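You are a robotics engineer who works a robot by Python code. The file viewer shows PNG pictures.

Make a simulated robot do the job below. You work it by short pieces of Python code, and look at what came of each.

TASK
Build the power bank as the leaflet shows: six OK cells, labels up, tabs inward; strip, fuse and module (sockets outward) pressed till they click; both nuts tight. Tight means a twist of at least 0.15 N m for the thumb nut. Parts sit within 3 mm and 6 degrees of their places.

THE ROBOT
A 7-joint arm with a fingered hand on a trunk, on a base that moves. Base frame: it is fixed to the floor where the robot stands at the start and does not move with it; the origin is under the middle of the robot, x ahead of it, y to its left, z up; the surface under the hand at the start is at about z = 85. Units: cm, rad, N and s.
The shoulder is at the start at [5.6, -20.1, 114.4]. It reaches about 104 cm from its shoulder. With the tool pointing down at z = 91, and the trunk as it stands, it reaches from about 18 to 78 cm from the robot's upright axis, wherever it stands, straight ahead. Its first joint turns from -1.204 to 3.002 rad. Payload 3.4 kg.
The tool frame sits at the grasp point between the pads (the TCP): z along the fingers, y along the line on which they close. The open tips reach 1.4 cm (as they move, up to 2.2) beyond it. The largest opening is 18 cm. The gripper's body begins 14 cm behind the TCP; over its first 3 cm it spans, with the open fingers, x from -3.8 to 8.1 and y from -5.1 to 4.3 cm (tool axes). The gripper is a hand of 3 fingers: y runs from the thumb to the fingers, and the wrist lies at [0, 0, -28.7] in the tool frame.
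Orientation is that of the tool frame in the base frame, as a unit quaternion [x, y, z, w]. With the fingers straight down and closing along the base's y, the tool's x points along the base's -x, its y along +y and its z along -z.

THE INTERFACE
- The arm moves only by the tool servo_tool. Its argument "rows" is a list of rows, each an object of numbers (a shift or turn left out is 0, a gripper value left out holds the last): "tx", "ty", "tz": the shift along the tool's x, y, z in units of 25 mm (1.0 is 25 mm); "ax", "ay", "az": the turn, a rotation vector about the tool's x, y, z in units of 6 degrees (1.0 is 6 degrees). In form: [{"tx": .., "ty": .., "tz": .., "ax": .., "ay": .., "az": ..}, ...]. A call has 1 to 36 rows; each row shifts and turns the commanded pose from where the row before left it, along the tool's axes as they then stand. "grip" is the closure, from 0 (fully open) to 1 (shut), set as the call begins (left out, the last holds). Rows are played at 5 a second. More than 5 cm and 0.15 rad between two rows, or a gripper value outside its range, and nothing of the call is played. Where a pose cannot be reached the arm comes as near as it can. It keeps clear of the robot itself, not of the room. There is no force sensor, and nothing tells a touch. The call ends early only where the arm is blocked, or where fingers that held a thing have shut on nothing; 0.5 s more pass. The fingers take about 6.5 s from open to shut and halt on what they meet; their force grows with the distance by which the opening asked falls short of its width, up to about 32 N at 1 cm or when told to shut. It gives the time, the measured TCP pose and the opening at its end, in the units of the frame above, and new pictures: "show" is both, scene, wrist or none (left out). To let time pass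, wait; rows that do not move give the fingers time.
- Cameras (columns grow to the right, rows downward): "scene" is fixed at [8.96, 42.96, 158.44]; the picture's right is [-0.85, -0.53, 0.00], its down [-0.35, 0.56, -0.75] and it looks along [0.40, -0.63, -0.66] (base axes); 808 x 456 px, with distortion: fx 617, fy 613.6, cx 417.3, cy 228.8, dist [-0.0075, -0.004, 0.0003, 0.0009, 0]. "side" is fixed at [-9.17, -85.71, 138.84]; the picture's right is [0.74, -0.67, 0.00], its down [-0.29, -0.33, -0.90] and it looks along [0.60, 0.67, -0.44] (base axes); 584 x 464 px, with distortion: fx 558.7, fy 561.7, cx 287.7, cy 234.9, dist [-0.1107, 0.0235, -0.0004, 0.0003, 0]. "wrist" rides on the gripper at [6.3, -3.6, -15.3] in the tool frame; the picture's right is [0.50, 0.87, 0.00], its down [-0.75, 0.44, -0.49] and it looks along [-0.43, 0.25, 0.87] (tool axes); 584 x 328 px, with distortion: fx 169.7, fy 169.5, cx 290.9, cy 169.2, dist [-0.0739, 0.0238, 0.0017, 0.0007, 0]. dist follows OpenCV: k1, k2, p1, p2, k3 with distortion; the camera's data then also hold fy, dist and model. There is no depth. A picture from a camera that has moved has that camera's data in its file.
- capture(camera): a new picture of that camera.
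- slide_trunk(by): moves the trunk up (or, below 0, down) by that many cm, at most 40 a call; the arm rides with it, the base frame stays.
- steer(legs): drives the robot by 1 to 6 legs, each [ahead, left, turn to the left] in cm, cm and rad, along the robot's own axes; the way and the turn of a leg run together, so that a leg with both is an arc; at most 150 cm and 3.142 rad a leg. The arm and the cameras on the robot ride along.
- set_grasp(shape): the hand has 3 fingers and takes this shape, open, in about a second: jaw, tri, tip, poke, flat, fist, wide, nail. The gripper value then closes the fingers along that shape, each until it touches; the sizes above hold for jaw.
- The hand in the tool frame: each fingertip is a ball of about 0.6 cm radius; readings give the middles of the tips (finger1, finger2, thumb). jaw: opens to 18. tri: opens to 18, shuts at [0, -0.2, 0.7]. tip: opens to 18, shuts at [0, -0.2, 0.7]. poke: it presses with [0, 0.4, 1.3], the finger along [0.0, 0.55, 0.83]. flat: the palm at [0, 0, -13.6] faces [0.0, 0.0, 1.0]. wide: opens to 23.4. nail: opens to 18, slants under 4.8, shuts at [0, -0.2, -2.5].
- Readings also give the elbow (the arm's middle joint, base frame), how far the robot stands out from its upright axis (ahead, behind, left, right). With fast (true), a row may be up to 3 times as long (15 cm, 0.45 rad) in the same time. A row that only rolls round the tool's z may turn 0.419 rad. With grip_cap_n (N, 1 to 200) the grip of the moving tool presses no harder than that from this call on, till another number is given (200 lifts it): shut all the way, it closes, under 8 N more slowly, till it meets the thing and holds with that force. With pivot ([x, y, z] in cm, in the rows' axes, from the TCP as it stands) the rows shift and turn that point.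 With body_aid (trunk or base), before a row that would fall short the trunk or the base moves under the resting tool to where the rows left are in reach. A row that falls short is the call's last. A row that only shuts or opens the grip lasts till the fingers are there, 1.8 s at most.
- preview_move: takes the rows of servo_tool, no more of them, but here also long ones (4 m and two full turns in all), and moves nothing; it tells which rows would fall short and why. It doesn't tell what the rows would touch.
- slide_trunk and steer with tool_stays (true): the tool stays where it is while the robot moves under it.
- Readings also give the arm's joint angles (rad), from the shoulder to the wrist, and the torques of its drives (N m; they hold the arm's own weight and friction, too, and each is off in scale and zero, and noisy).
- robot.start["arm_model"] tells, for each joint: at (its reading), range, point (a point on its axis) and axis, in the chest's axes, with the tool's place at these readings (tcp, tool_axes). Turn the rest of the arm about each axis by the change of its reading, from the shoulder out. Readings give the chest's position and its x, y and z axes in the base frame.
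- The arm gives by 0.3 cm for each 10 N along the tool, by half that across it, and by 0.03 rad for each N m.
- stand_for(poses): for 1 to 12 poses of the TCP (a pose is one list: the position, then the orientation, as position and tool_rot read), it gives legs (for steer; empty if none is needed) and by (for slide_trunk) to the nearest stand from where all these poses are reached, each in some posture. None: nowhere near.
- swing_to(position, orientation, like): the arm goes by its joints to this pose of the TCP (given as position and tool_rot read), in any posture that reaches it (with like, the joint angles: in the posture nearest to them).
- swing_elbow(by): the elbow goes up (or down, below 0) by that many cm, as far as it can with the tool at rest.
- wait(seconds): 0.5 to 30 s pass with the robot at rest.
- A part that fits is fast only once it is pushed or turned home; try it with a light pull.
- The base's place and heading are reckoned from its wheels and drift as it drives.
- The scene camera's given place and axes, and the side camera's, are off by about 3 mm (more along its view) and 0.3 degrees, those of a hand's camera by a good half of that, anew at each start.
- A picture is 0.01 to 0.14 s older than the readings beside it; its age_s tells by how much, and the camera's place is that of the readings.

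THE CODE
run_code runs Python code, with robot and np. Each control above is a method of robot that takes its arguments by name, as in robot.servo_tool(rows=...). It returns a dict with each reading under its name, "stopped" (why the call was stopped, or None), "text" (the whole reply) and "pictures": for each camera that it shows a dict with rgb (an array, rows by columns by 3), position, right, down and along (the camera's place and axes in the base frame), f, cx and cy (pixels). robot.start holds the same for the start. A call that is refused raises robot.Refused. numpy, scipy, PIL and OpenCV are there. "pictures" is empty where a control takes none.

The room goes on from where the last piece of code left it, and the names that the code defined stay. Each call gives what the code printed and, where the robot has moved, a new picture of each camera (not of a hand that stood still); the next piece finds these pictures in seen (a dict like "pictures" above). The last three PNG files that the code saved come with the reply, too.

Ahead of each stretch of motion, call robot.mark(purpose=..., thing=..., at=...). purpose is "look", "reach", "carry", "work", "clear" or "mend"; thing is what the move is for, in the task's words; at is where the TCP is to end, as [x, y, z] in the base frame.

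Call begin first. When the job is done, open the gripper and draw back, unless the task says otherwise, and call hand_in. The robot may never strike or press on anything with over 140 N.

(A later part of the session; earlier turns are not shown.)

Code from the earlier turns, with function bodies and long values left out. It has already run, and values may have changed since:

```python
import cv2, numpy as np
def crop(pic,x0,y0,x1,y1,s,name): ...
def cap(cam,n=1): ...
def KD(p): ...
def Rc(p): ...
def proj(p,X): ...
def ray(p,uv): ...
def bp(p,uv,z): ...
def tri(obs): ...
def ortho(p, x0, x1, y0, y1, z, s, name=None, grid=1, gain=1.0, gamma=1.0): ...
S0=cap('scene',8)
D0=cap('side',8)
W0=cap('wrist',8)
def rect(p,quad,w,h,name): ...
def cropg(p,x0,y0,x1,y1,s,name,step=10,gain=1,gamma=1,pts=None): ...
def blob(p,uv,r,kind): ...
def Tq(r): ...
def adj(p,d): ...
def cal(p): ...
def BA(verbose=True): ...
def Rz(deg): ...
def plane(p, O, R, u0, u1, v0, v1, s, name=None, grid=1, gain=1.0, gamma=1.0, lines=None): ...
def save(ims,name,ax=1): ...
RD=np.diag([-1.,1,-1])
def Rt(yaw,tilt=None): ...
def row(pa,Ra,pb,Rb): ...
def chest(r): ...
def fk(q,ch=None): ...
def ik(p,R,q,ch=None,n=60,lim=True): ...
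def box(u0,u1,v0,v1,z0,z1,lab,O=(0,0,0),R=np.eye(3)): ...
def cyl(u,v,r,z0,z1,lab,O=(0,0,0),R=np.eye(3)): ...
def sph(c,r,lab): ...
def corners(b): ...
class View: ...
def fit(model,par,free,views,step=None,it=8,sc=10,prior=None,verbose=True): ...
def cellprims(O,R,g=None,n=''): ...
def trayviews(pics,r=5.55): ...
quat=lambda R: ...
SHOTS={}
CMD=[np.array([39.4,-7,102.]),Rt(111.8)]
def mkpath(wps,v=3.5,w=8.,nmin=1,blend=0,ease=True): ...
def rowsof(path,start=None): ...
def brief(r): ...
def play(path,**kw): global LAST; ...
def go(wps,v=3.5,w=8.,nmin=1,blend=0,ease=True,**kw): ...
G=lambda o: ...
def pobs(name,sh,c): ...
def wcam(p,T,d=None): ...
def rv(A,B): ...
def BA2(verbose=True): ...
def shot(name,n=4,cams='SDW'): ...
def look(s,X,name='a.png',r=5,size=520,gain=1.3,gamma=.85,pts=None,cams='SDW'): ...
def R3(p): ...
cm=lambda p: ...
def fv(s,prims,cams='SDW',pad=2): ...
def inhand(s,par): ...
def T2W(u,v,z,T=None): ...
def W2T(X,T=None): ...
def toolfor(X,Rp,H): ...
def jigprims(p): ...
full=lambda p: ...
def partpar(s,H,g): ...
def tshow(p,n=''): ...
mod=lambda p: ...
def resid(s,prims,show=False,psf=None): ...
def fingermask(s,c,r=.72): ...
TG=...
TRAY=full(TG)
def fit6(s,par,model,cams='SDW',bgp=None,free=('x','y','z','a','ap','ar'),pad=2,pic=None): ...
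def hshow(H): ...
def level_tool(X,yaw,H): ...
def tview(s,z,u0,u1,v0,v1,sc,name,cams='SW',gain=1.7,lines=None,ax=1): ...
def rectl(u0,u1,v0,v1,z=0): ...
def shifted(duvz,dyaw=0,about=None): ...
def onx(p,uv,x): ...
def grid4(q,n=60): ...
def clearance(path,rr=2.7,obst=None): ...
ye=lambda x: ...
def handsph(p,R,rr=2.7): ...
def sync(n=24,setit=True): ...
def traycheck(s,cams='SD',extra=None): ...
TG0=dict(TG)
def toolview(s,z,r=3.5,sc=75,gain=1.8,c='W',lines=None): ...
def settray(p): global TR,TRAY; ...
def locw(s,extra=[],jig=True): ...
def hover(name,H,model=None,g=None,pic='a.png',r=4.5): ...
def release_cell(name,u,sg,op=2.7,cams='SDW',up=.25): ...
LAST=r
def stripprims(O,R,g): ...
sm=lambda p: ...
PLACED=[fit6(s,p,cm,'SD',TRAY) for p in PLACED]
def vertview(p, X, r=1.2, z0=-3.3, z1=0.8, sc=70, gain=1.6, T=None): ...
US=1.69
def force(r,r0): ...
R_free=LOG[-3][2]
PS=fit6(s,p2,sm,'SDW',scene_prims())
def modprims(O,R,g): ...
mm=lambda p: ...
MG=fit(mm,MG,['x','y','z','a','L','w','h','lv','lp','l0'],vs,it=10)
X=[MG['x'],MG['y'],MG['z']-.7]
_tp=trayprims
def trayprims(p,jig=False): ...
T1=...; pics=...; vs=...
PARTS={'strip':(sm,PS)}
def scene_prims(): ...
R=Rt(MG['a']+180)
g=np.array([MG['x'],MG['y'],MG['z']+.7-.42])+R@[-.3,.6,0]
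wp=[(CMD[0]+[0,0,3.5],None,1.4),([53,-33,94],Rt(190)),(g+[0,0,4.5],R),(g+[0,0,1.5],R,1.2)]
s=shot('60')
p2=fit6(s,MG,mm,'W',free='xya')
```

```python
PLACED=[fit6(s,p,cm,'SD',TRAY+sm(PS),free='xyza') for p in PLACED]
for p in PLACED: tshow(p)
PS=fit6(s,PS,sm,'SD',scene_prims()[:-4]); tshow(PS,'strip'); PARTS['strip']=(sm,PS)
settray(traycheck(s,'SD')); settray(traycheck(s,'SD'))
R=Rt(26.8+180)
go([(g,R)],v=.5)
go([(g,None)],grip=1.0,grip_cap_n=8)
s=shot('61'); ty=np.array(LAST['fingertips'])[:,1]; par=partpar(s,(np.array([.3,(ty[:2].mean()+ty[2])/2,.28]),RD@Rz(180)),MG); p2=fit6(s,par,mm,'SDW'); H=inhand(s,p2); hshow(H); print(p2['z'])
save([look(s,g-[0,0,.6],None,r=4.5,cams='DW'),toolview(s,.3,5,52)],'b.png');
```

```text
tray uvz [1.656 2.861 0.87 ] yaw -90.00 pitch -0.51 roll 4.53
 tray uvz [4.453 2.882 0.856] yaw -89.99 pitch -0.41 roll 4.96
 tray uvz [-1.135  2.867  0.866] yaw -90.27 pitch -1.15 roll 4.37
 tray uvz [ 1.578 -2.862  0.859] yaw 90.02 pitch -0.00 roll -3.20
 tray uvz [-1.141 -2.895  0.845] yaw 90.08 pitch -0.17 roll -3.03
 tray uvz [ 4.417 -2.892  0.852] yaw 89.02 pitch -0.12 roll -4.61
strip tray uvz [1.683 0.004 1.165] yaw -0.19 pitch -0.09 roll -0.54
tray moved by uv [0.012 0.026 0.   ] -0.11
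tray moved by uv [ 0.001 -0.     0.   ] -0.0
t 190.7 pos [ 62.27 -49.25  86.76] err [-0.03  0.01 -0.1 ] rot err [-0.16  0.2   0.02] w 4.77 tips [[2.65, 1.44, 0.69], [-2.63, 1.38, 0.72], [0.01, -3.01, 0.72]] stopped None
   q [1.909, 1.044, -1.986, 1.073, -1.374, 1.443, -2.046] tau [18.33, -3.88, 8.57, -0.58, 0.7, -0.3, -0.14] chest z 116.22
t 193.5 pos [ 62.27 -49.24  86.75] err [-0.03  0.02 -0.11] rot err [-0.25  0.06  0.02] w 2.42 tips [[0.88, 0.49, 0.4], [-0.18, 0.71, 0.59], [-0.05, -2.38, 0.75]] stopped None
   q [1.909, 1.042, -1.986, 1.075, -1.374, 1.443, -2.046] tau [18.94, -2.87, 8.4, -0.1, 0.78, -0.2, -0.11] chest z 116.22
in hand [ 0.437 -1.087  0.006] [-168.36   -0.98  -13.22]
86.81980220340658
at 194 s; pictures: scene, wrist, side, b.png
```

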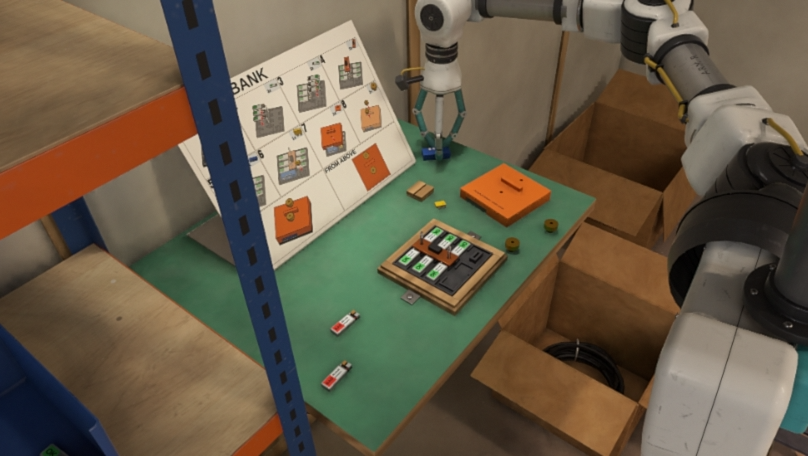

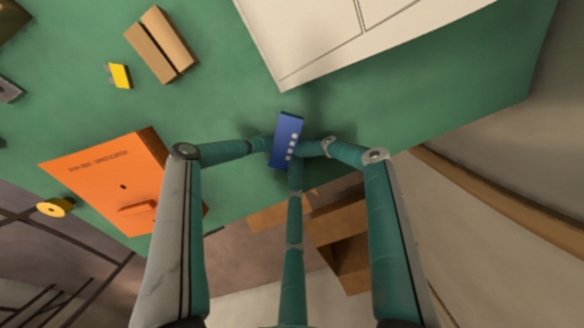

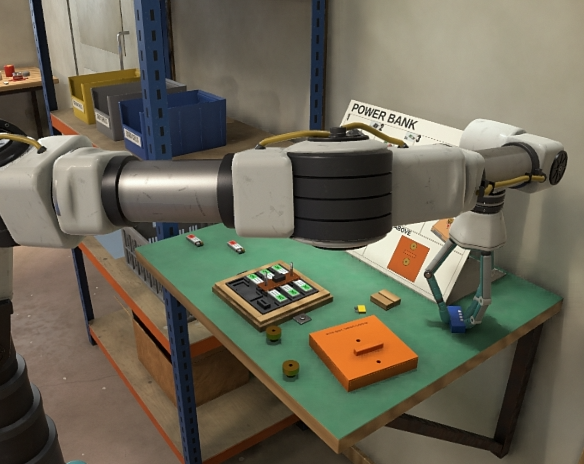

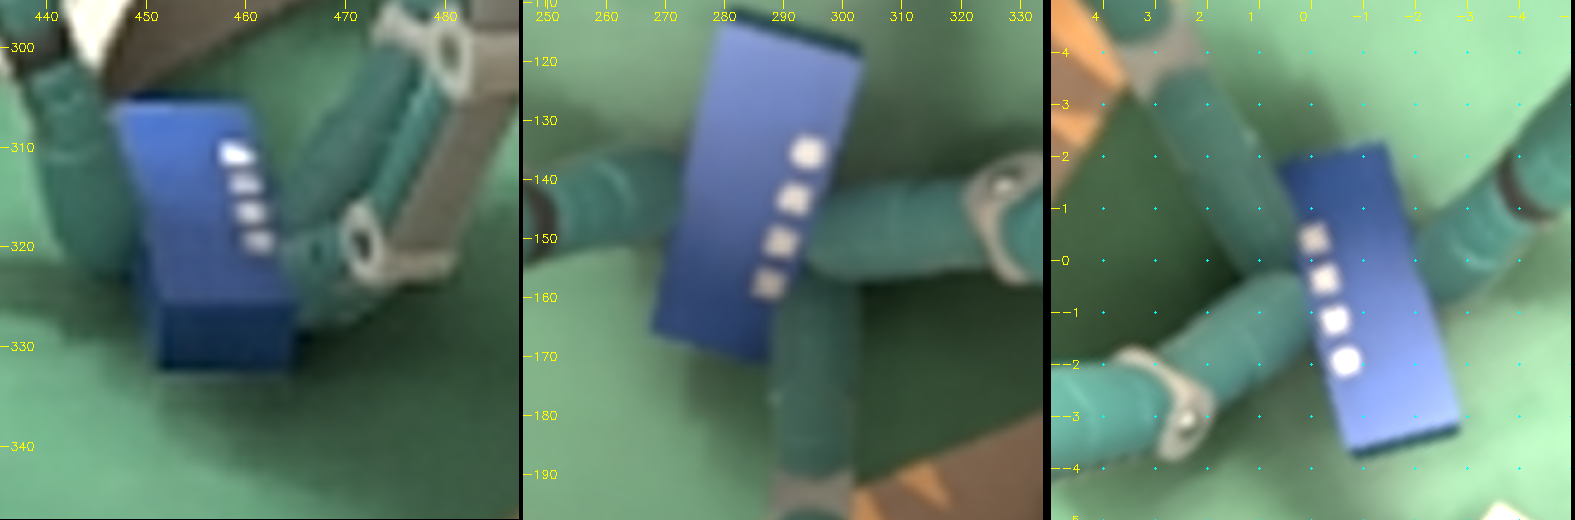

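```python
robot.mark(purpose='mend',thing='module',at=g.tolist())
go([(g,None)],grip=G(5.0))
s=shot('62'); par=dict(p2,z=MG['z'],ap=0,ar=0,x=MG['x'],y=MG['y']+.2,a=MG['a']+6)
for i in range(3): par=fit6(s,par,mm,'SDW',free='xya',pad=5)
print(par['x'],par['y'],par['a']); hshow(inhand(s,par))
save([look(s,g-[0,0,.6],None,r=4.5,cams='DW'),toolview(s,.3,5,52)],'b.png');
```

```text
t 195.1 pos [ 62.27 -49.25  86.77] err [-0.03  0.01 -0.09] rot err [-0.25  0.06  0.02] w 5.03 tips [[2.67, 1.57, 0.7], [-2.69, 1.61, 0.75], [0.03, -3.15, 0.74]] stopped None
   q [1.909, 1.044, -1.986, 1.075, -1.374, 1.443, -2.046] tau [18.57, -3.65, 8.33, -0.36, 0.74, -0.21, -0.14] chest z 116.22
62.42004688973185 -48.028537650363546 37.40532115602517
in hand [ 0.664 -1.066  0.252] [-169.52   -0.19   -0.03]
at 195 s; pictures: scene, wrist, side, b.png
```

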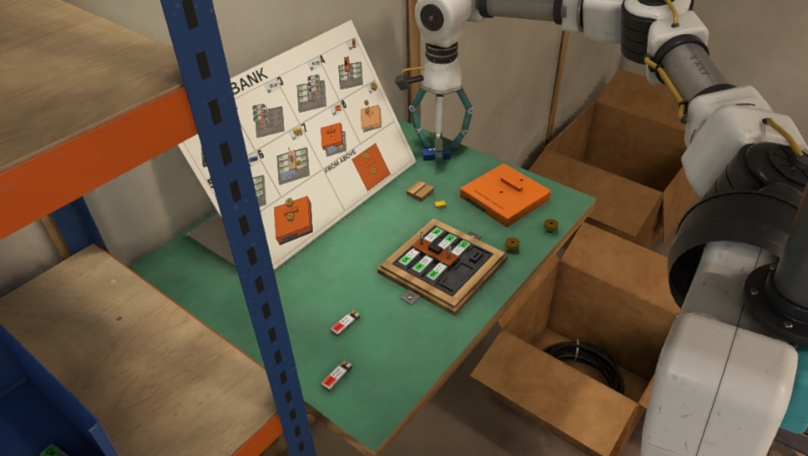

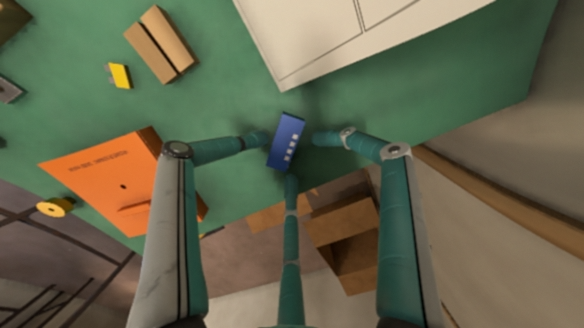

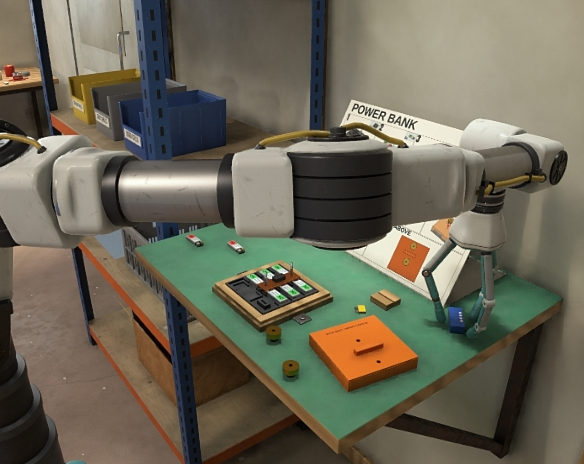

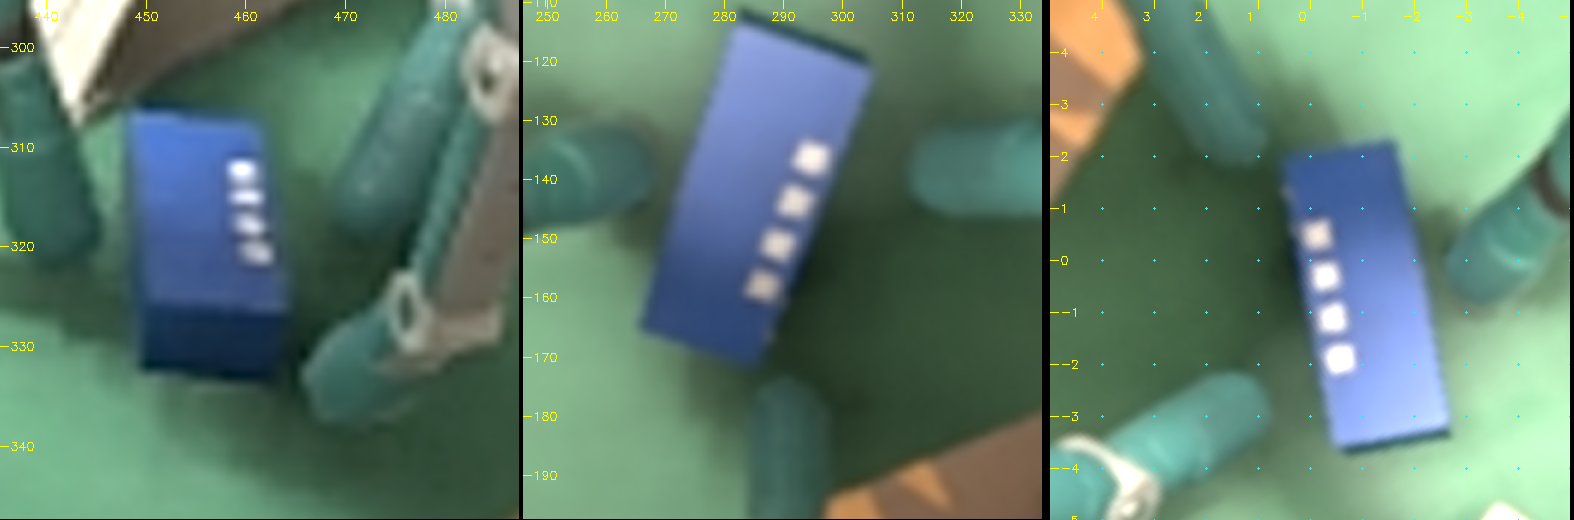

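```python
R=Rt(par['a']+150); g=np.array([par['x'],par['y'],86.95])+Rz(par['a'])@[-1.4,0,0]
robot.mark(purpose='mend',thing='module',at=g.tolist())
go([(g,R)],v=.5,w=6)
go([(g,None)],grip=1.0,grip_cap_n=8)
s=shot('63')
for i in range(2): par=fit6(s,par,mm,'SDW',free='xya',pad=5)
p2=fit6(s,par,mm,'SDW'); H=inhand(s,p2); hshow(H); print(p2['z'])
print('tips in part frame',((s['tips']-[p2['x'],p2['y'],p2['z']])@R3(p2)).round(2))
save([look(s,g-[0,0,.6],None,r=4.5,cams='DW'),toolview(s,.35,5,52)],'b.png');
```

```text
t 196.8 pos [ 61.16 -48.94  86.86] err [-0.15 -0.06 -0.09] rot err [0.21 0.24 0.16] w 5.03 tips [[2.67, 1.57, 0.7], [-2.69, 1.61, 0.75], [0.03, -3.15, 0.74]] stopped None
   q [1.922, 1.073, -1.984, 1.129, -1.384, 1.449, -1.681] tau [17.97, -4.29, 8.74, -0.53, 0.84, -0.15, -0.07] chest z 116.22
t 198.6 pos [ 61.21 -48.9   86.83] err [-0.1  -0.02 -0.12] rot err [0.21 0.24 0.16] w 2.32 tips [[1.48, 0.98, 0.69], [-1.4, 0.88, 0.65], [-0.09, -1.58, 0.71]] stopped None
   q [1.92, 1.072, -1.984, 1.127, -1.384, 1.449, -1.681] tau [18.12, -3.66, 8.91, -0.06, 0.78, -0.15, -0.06] chest z 116.22
in hand [ 1.394 -0.646  0.275] [-151.46    0.63   -4.02]
86.6343408589729
tips in part frame [[-0.7  -1.44 -0.52]
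 [-3.18  0.02 -0.41]
 [-0.85  1.56 -0.34]]
at 199 s; pictures: scene, wrist, side, b.png
```

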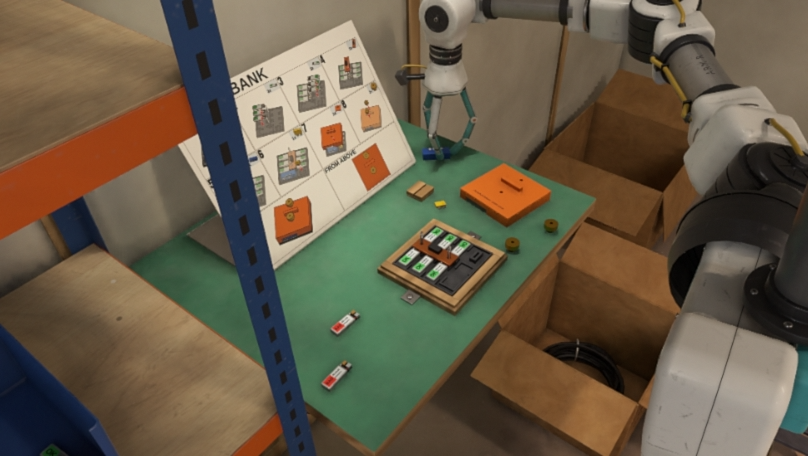

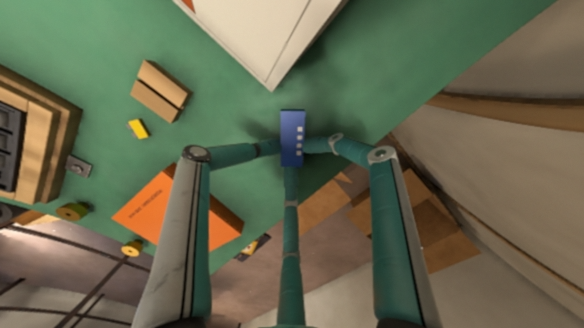

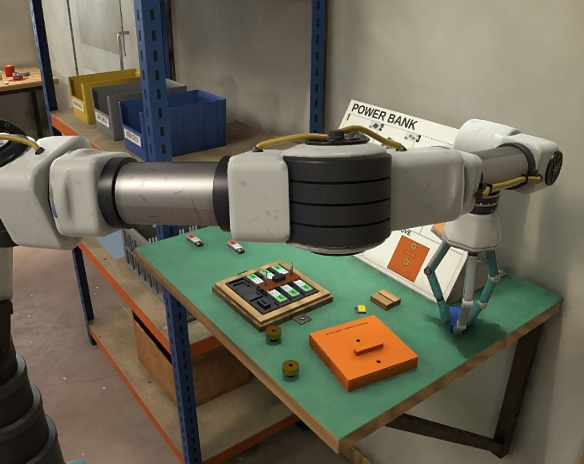

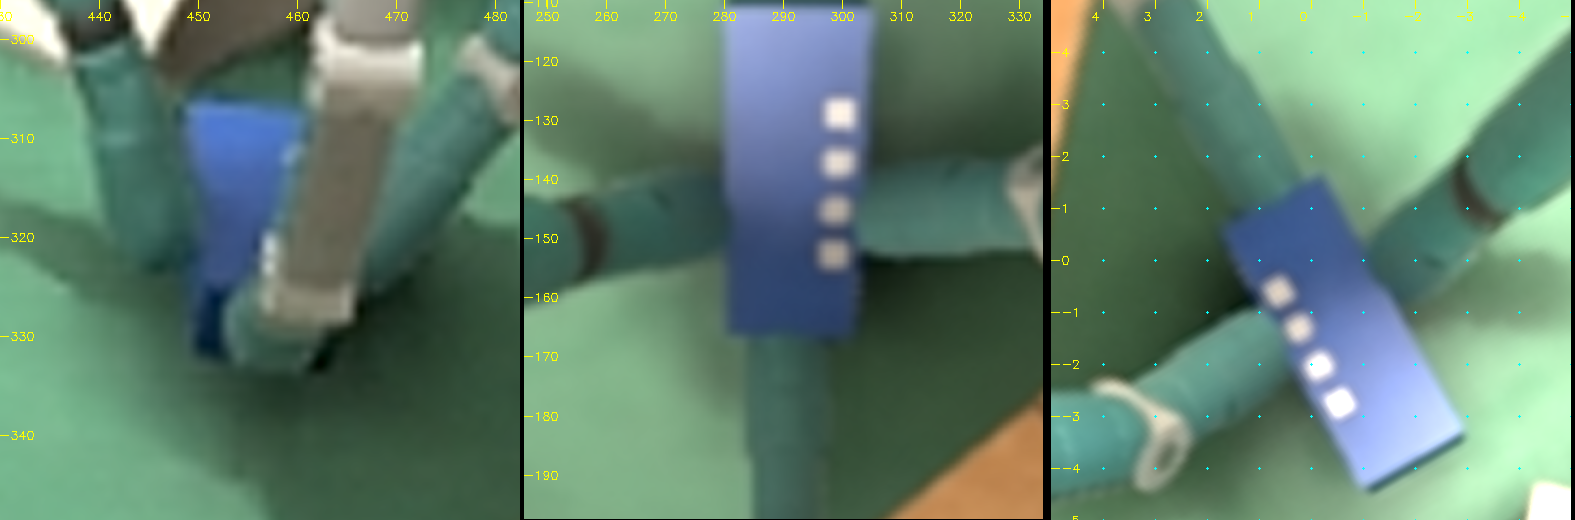

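```python
UM,VM=-4.12,1.81
X=T2W(UM,VM,2.2); tgt,R=level_tool(X,TG['a']-90,H)
wp=[(CMD[0]+[-.3,0,3],None,1.1),([54,-41,93.5],Rt(150)),([43,-27,94],Rt(85)),(tgt+[-.5,0,3.5],R),(tgt,R,.8)]
print(clearance(mkpath(wp,v=2.8,blend=1),2))
robot.mark(purpose='carry',thing='module',at=(tgt-[0,0,.7]).tolist())
go(wp,v=2.8,blend=1)
s,p2,H=hover('64',H,mm,MG,r=5)
tshow(fit6(s,p2,mm,'SD',scene_prims()),'SD')
```

```text
{'leaflet': (4.23, 0, 50), 'shelf': (25.26, 25, 39), 'wall': (16.12, 0, 75)}
t 204.2 pos [ 41.3  -17.26  89.15] err [-0.08  0.1  -0.05] rot err [0.25 0.26 0.28] w 2.25 tips [[1.56, 0.98, 0.62], [-1.43, 0.86, 0.79], [-0.09, -1.58, 0.71]] stopped None
   q [2.128, 0.937, -2.051, 2.115, -1.398, 1.347, 1.679] tau [15.25, -2.7, 8.43, -0.13, 0.66, -0.21, -0.04] chest z 116.12
pred tray uvz [-4.113  1.818  2.202] yaw -89.86 pitch 0.85 roll -4.31
 tray uvz [-4.054  1.793  2.277] yaw -89.12 pitch 1.42 roll -5.77
in hand [ 1.388 -0.71   0.201] [-150.72    1.2    -5.49]
S tray uvz [-4.017  1.866  2.277] yaw -89.37 pitch 1.42 roll -5.77
W tray uvz [-4.058  1.788  2.277] yaw -89.02 pitch 1.42 roll -5.77
tray seen from wrist is off by uvz [ 0.002 -0.02  -0.104]
TT-CMD [0.01 0.01 0.01]
SD tray uvz [-3.997  1.817  2.246] yaw -89.40 pitch -0.10 roll -2.61
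at 204 s; pictures: scene, wrist, side, a.png
```

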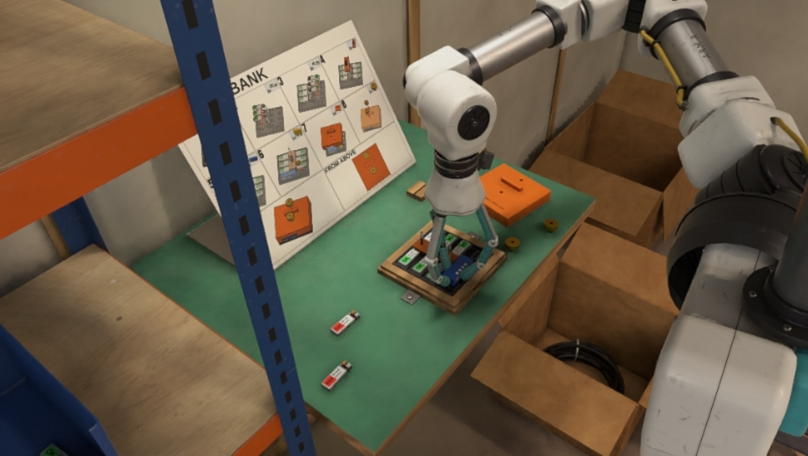

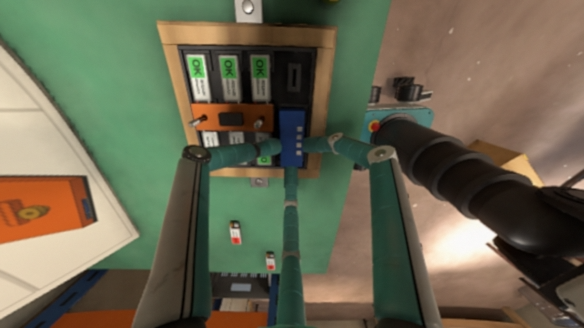

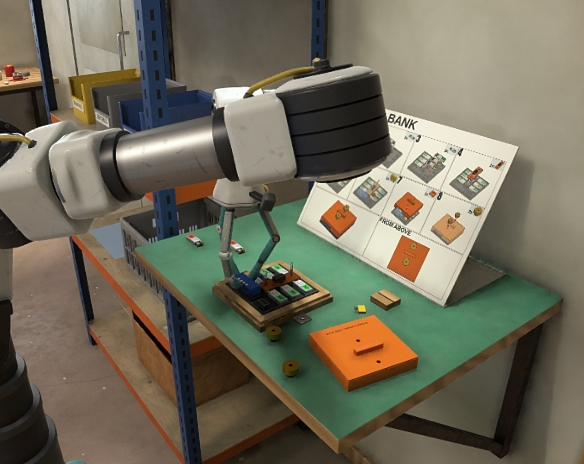

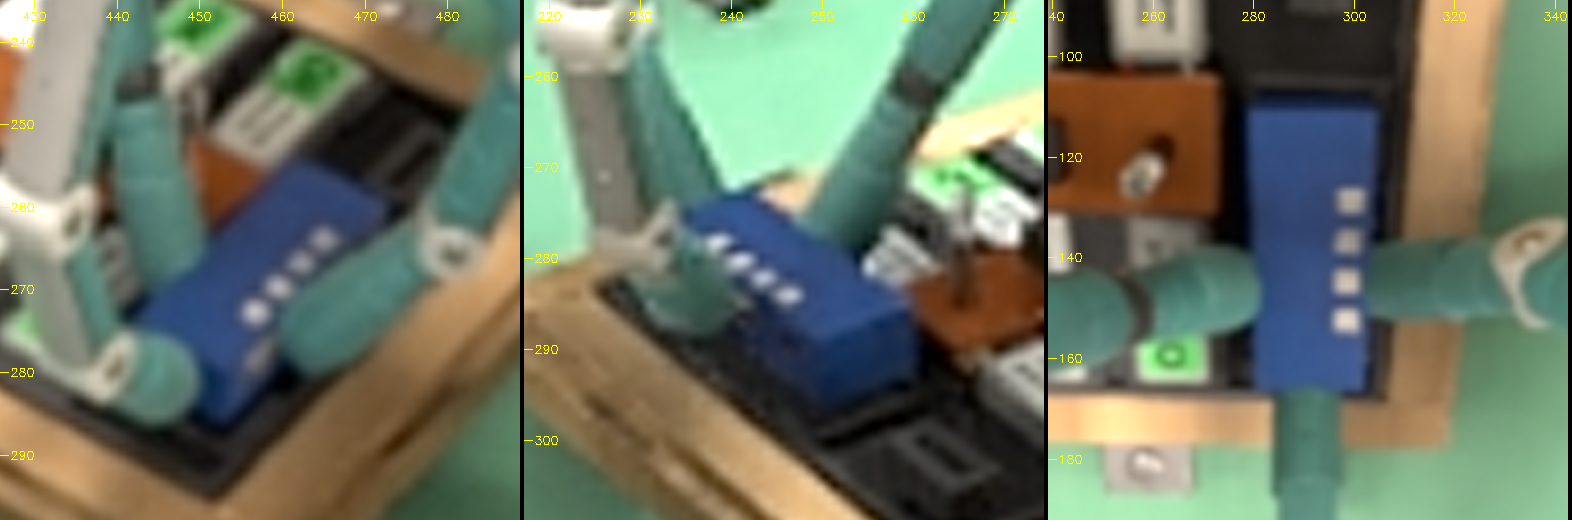

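```python
X=T2W(-4.03,1.81,2.26); H=inhand(s,dict(p2,x=X[0],y=X[1],z=X[2],a=TG['a']-89.25,ap=.7,ar=-3.7))
Rm=Rz(TG['a']-90)
a=toolfor(T2W(UM,VM,2.0),Rm,H); b=toolfor(T2W(UM,VM,1.42),Rm,H)
R_free=LAST
go([a,b],v=.15,w=2)
s=shot('65'); par=partpar(s,H,MG); tshow(par,'pred'); p2=fit6(s,par,mm,'SDW',scene_prims()); tshow(p2); tshow(fit6(s,p2,mm,'SD',scene_prims()),'SD'); print(s['M']-CMD[0],force(LAST,R_free)); look(s,T2W(UM,VM,1),r=5,gain=1.6);
```

```text
t 206.1 pos [ 41.29 -17.34  88.53] err [-0.01  0.    0.18] rot err [ 0.24 -0.03  0.13] w 2.31 tips [[1.59, 0.93, 0.67], [-1.41, 0.8, 0.75], [-0.09, -1.58, 0.71]] stopped None
   q [2.15, 0.934, -2.075, 2.171, -1.466, 1.312, 1.759] tau [13.19, -3.07, 6.75, 0.36, 0.29, -0.36, -0.15] chest z 116.1
pred tray uvz [-4.113  1.826  1.468] yaw -89.88 pitch 0.28 roll 0.04
 tray uvz [-4.107  1.772  1.652] yaw -89.35 pitch -0.68 roll -2.18
SD tray uvz [-4.094  1.807  1.681] yaw -90.75 pitch -1.74 roll 0.94
[0.01837568 0.0500622  0.18445208] [-0.1 -0.7  6. ]
at 206 s; pictures: scene, wrist, side, a.png
```

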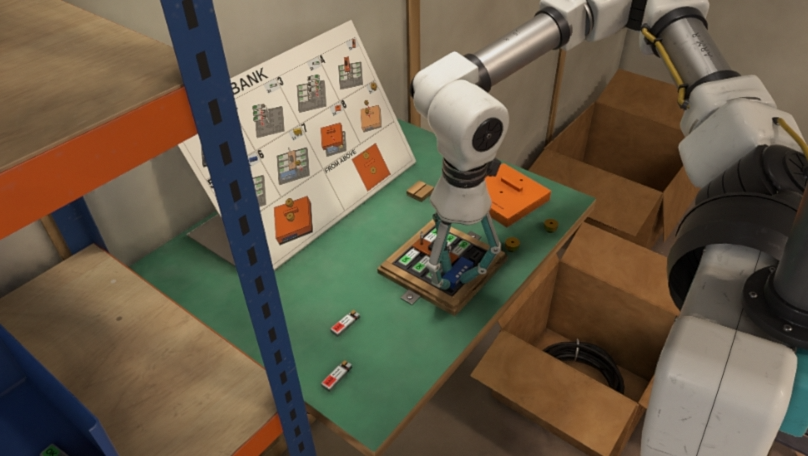

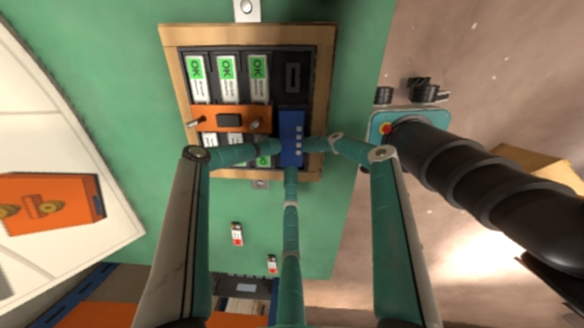

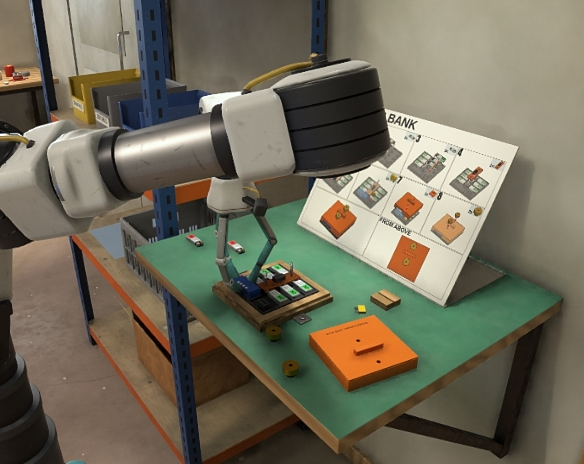

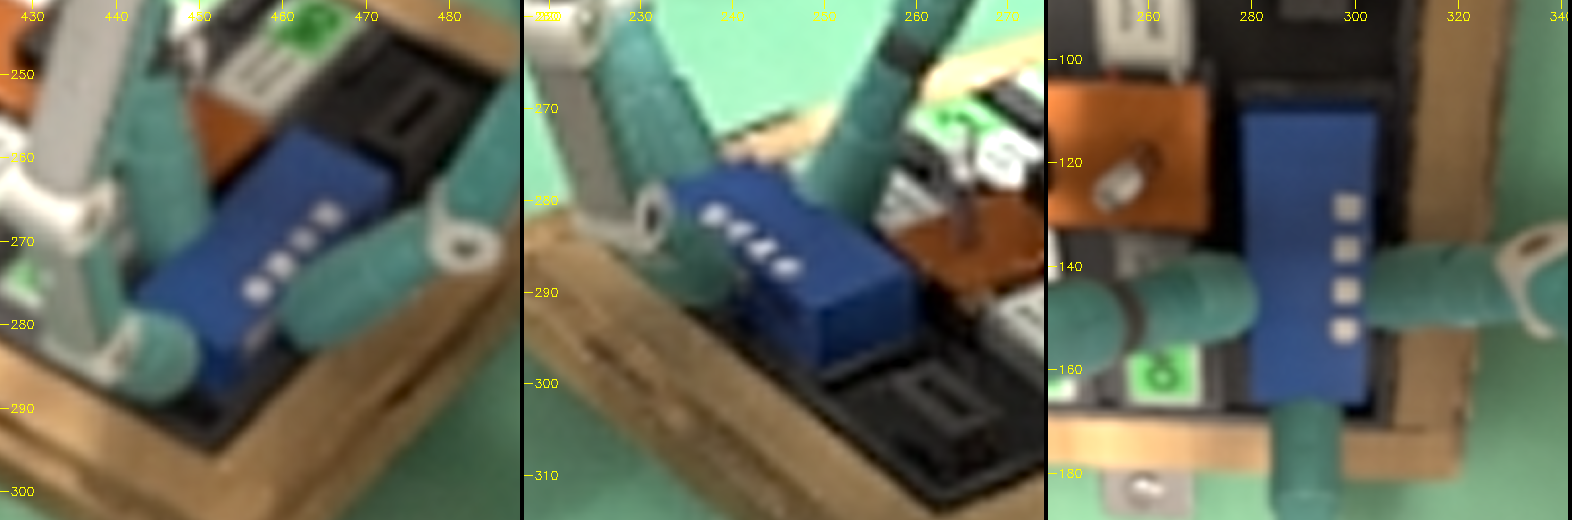

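```python
robot.mark(purpose='clear',thing='module',at=(CMD[0]+[0,0,1.9]).tolist())
play([(CMD[0]+[0,0,.1],CMD[1].copy())]*3+[(CMD[0]+[0,0,.25],CMD[1].copy()),(CMD[0]+[0,0,.45],CMD[1].copy())],grip=G(3.6))
s=shot('66'); p2=fit6(s,p2,mm,'SDW',scene_prims()); tshow(p2); tshow(fit6(s,p2,mm,'SD',scene_prims()),'SD')
look(s,T2W(UM,VM,1),r=5,gain=1.6);
```

```text
t 207.8 pos [ 41.19 -17.3   88.78] err [-0.11  0.04 -0.02] rot err [ 0.19 -0.19  0.03] w 3.96 tips [[2.13, 1.31, 0.74], [-2.18, 1.26, 0.75], [0.05, -2.82, 0.85]] stopped None
   q [2.154, 0.937, -2.072, 2.173, -1.463, 1.318, 1.758] tau [14.78, -3.69, 7.6, 0.3, 0.82, -0.19, -0.1] chest z 116.1
 tray uvz [-4.089  1.778  1.603] yaw -90.29 pitch 0.74 roll -3.06
SD tray uvz [-4.059  1.768  1.595] yaw -90.75 pitch -0.02 roll -2.26
at 208 s; pictures: scene, wrist, side, a.png
```

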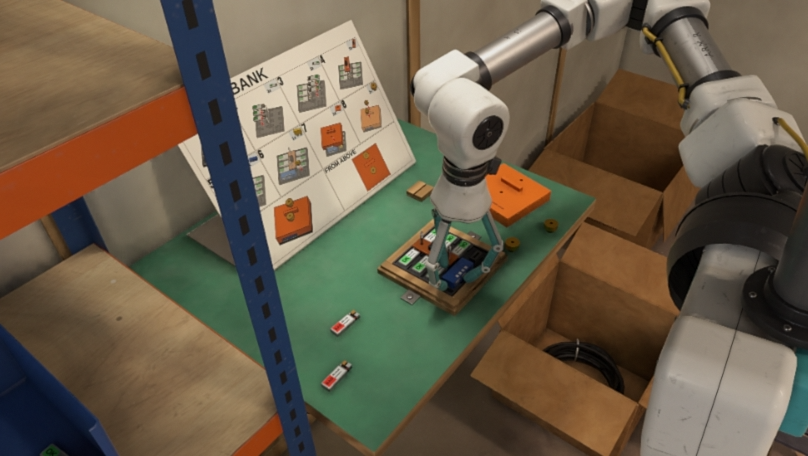

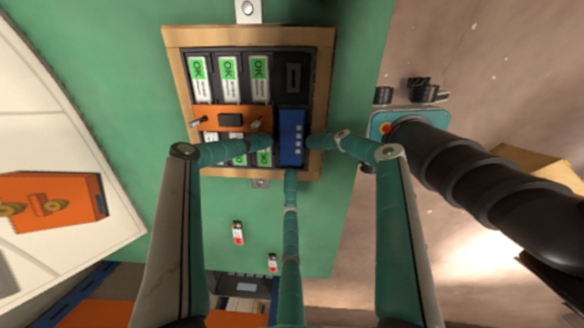

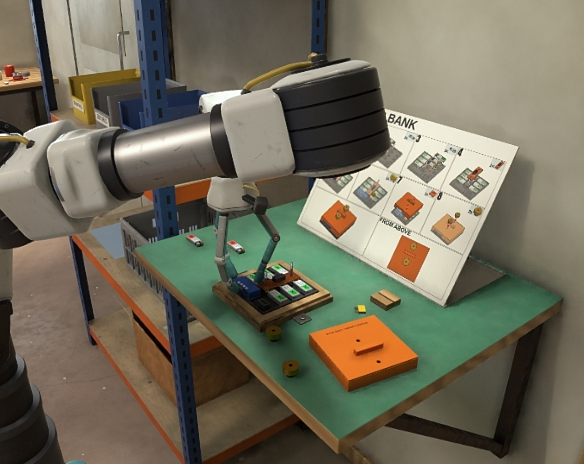

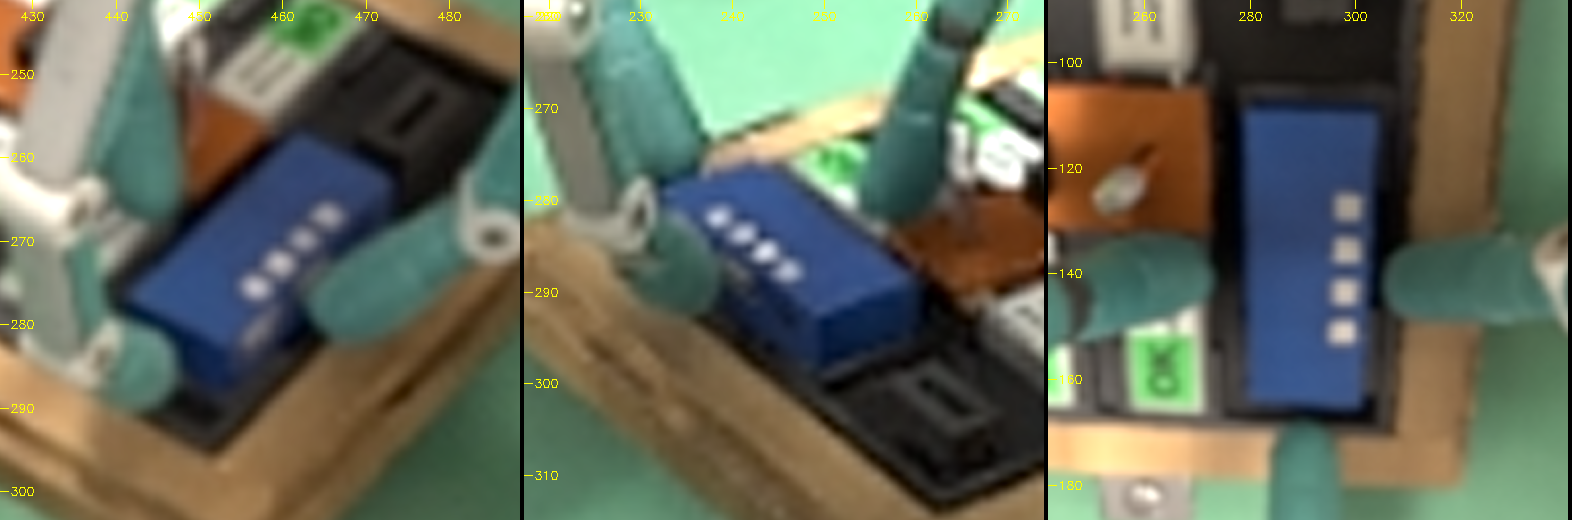

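```python
G_mod=(CMD[0].copy(),CMD[1].copy())
R=Rt(67); a=T2W(-4.09,1.9,1.6+1.4)
robot.mark(purpose='work',thing='module',at=(a-[0,0,.15]).tolist())
go([(np.r_[CMD[0][:2],a[2]+.45],None)],v=.9)
go([(a+[0,0,.45],R)],nmin=7,grip=G(.3))
R_free=LAST
go([(a-[0,0,1.45],R)],v=.25)
s=shot('67'); p2=fit6(s,p2,mm,'SDW',scene_prims()); tshow(p2); tshow(fit6(s,p2,mm,'SD',scene_prims()),'SD'); print(s['M']-CMD[0],force(LAST,R_free))
look(s,T2W(UM,VM,1),r=5,gain=1.6);
```

```text
t 209.1 pos [ 41.22 -17.45  90.12] err [-0.08 -0.11 -0.06] rot err [0.18 0.07 0.13] w 3.64 tips [[2.13, 1.31, 0.74], [-2.18, 1.26, 0.75], [0.03, -2.43, 0.77]] stopped None
   q [2.173, 0.944, -2.054, 2.173, -1.436, 1.34, 1.747] tau [14.96, -3.76, 8.33, -0.58, 0.73, -0.09, -0.06] chest z 116.1
t 211.2 pos [ 41.2  -18.72  90.09] err [ 0.02  0.07 -0.09] rot err [-0.19 -0.13 -0.26] w 0.0 tips [[0.61, 0.46, 0.78], [-0.52, 0.39, 0.82], [-0.02, -0.45, 0.78]] stopped None
   q [2.15, 0.981, -2.046, 2.128, -1.393, 1.381, 1.473] tau [14.77, -4.18, 8.26, -0.44, 0.7, -0.18, -0.09] chest z 116.1
t 213.4 pos [ 41.3  -18.81  89.4 ] err [ 0.12 -0.02  1.12] rot err [ 0.16 -0.45 -0.26] w 0.0 tips [[0.53, 0.45, 0.71], [-0.46, 0.45, 0.74], [0.04, -0.35, 0.7]] stopped None
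   q [2.131, 0.984, -2.047, 2.124, -1.414, 1.367, 1.471] tau [5.33, -3.67, -0.46, 0.91, -1.43, -0.43, -0.17] chest z 116.03
 tray uvz [-4.054  1.754  1.52 ] yaw -90.53 pitch 1.74 roll 0.69
SD tray uvz [-4.063  1.759  1.534] yaw -90.42 pitch 1.58 roll 1.09
[ 0.09153051 -0.03838911  1.16773961] [-0.6  1.2 27.2]
at 213 s; pictures: scene, wrist, side, a.png
```

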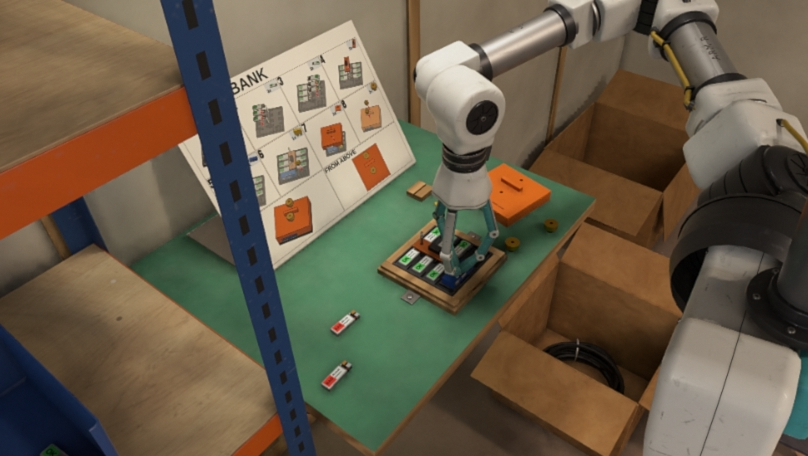

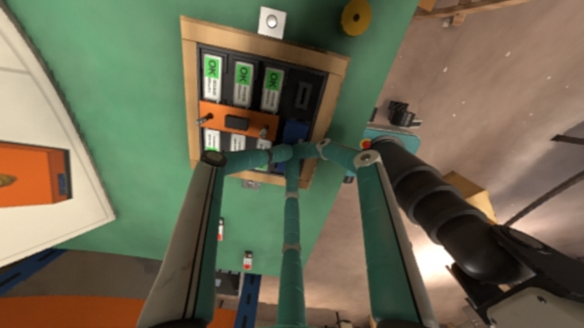

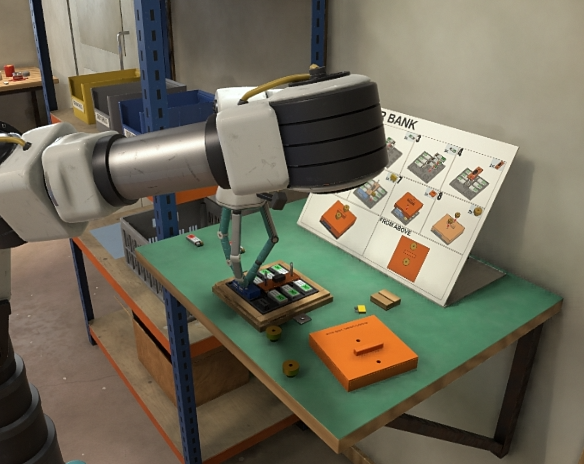

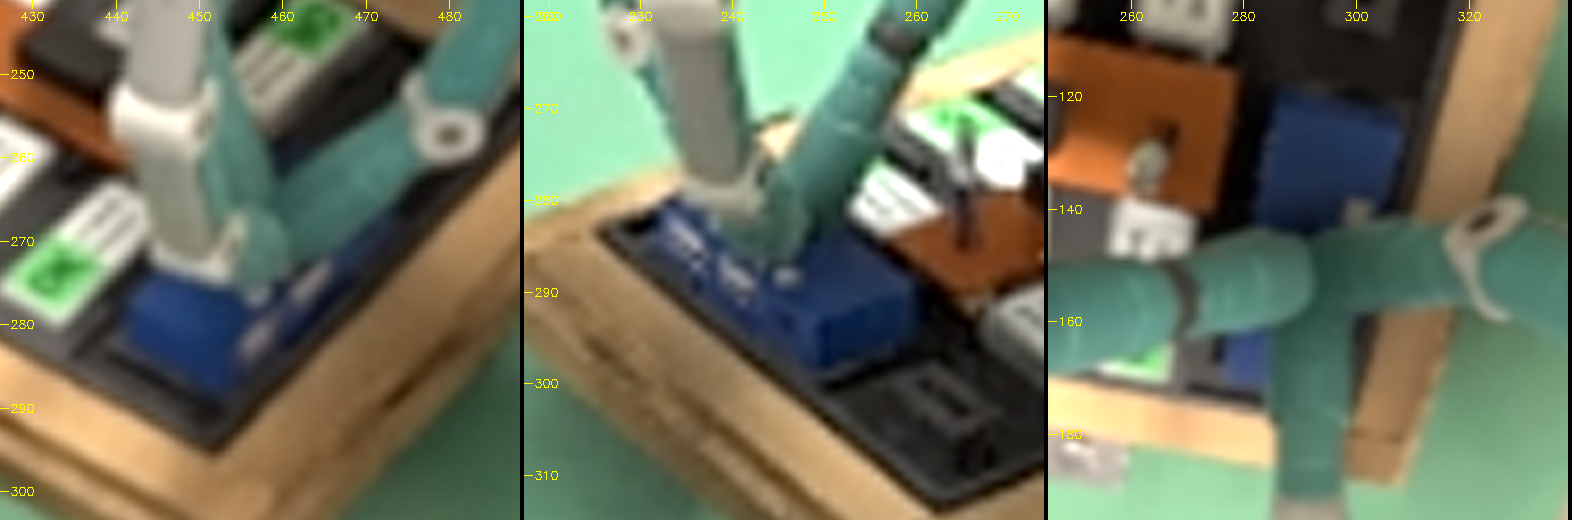

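```python
PM=p2
R=Rt(TG['a']+60); g=T2W(-4.08,1.77+1.4,1.5+.43)
robot.mark(purpose='work',thing='module',at=(g+[0,0,.4]).tolist())
go([(a+[0,0,.2],None)],v=.7)
go([(np.r_[g[:2],a[2]+.25],R)],nmin=7,grip=G(3.3))
go([(g,R)],v=.5)
go([(g,None)],grip=1.0,grip_cap_n=8)
s=shot('68')
go([(g+[0,0,.4],None)],v=.15)
s=shot('69'); print(s['M']-CMD[0],force(LAST,R_free))
for k in ('68','69'): tshow(fit6(SHOTS[k],p2,mm,'SD',scene_prims()),k); tshow(fit6(SHOTS[k],PLACED[4],cm,'SD',TRAY,free='xyza'),'  cell')
save([look(SHOTS[k],T2W(-3,0,1),None,r=7,gain=1.5,cams='SD',size=640) for k in ('68','69')],'a.png',0);
```

```text
t 215.1 pos [ 41.19 -18.77  89.87] err [ 0.01  0.02 -0.06] rot err [-0.1  -0.06 -0.26] w 0.0 tips [[0.53, 0.45, 0.71], [-0.46, 0.45, 0.74], [0.04, -0.35, 0.7]] stopped None
   q [2.155, 0.981, -2.061, 2.129, -1.396, 1.37, 1.471] tau [15.29, -4.64, 8.01, -0.02, 0.78, -0.1, -0.03] chest z 116.16
t 216.8 pos [ 41.25 -17.61  89.87] err [-0.05 -0.08 -0.11] rot err [0.1  0.05 0.14] w 3.39 tips [[1.97, 1.17, 0.68], [-1.98, 1.22, 0.67], [-0.01, -2.32, 0.72]] stopped None
   q [2.149, 0.944, -2.054, 2.121, -1.384, 1.358, 1.7] tau [14.81, -3.52, 8.18, -0.19, 0.8, -0.13, -0.03] chest z 116.16
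t 217.9 pos [ 41.33 -17.6   88.91] err [ 0.03 -0.07  0.25] rot err [-0.    0.    0.14] w 3.42 tips [[1.97, 1.17, 0.68], [-1.98, 1.22, 0.67], [0.09, -2.23, 0.72]] stopped None
   q [2.128, 0.942, -2.061, 2.122, -1.408, 1.342, 1.707] tau [13.3, -4.12, 6.46, 0.67, 0.51, -0.43, -0.05] chest z 116.17
t 219.4 pos [ 41.25 -17.65  88.6 ] err [-0.05 -0.12 -0.06] rot err [0.15 0.21 0.14] w 2.52 tips [[1.56, 1.01, 0.69], [-1.56, 0.88, 0.65], [0.04, -1.64, 0.56]] stopped None
   q [2.124, 0.942, -2.063, 2.122, -1.412, 1.339, 1.707] tau [15.32, -2.99, 8.06, 0.36, 0.7, 0.06, -0.13] chest z 116.16
t 220.8 pos [ 41.22 -17.65  88.95] err [-0.08 -0.12 -0.11] rot err [0.15 0.21 0.14] w 2.48 tips [[1.62, 0.89, 0.69], [-1.6, 0.77, 0.78], [0.09, -1.69, 0.69]] stopped None
   q [2.129, 0.944, -2.058, 2.122, -1.403, 1.346, 1.707] tau [15.9, -3.68, 8.67, -0.38, 0.73, 0.04, -0.04] chest z 116.16
[-0.09327955 -0.15897562 -0.0989042 ] [ 0.5  1.5 -3.2]
68 tray uvz [-4.131  1.652  1.503] yaw -91.42 pitch 0.25 roll -0.16
  cell tray uvz [-1.193 -2.995  0.858] yaw 90.44 pitch -0.17 roll -3.03
69 tray uvz [-4.133  1.605  1.862] yaw -91.36 pitch 1.23 roll 0.15
  cell tray uvz [-1.184 -3.068  1.034] yaw 87.78 pitch -0.17 roll -3.03
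at 221 s; pictures: scene, wrist, side, a.png
```

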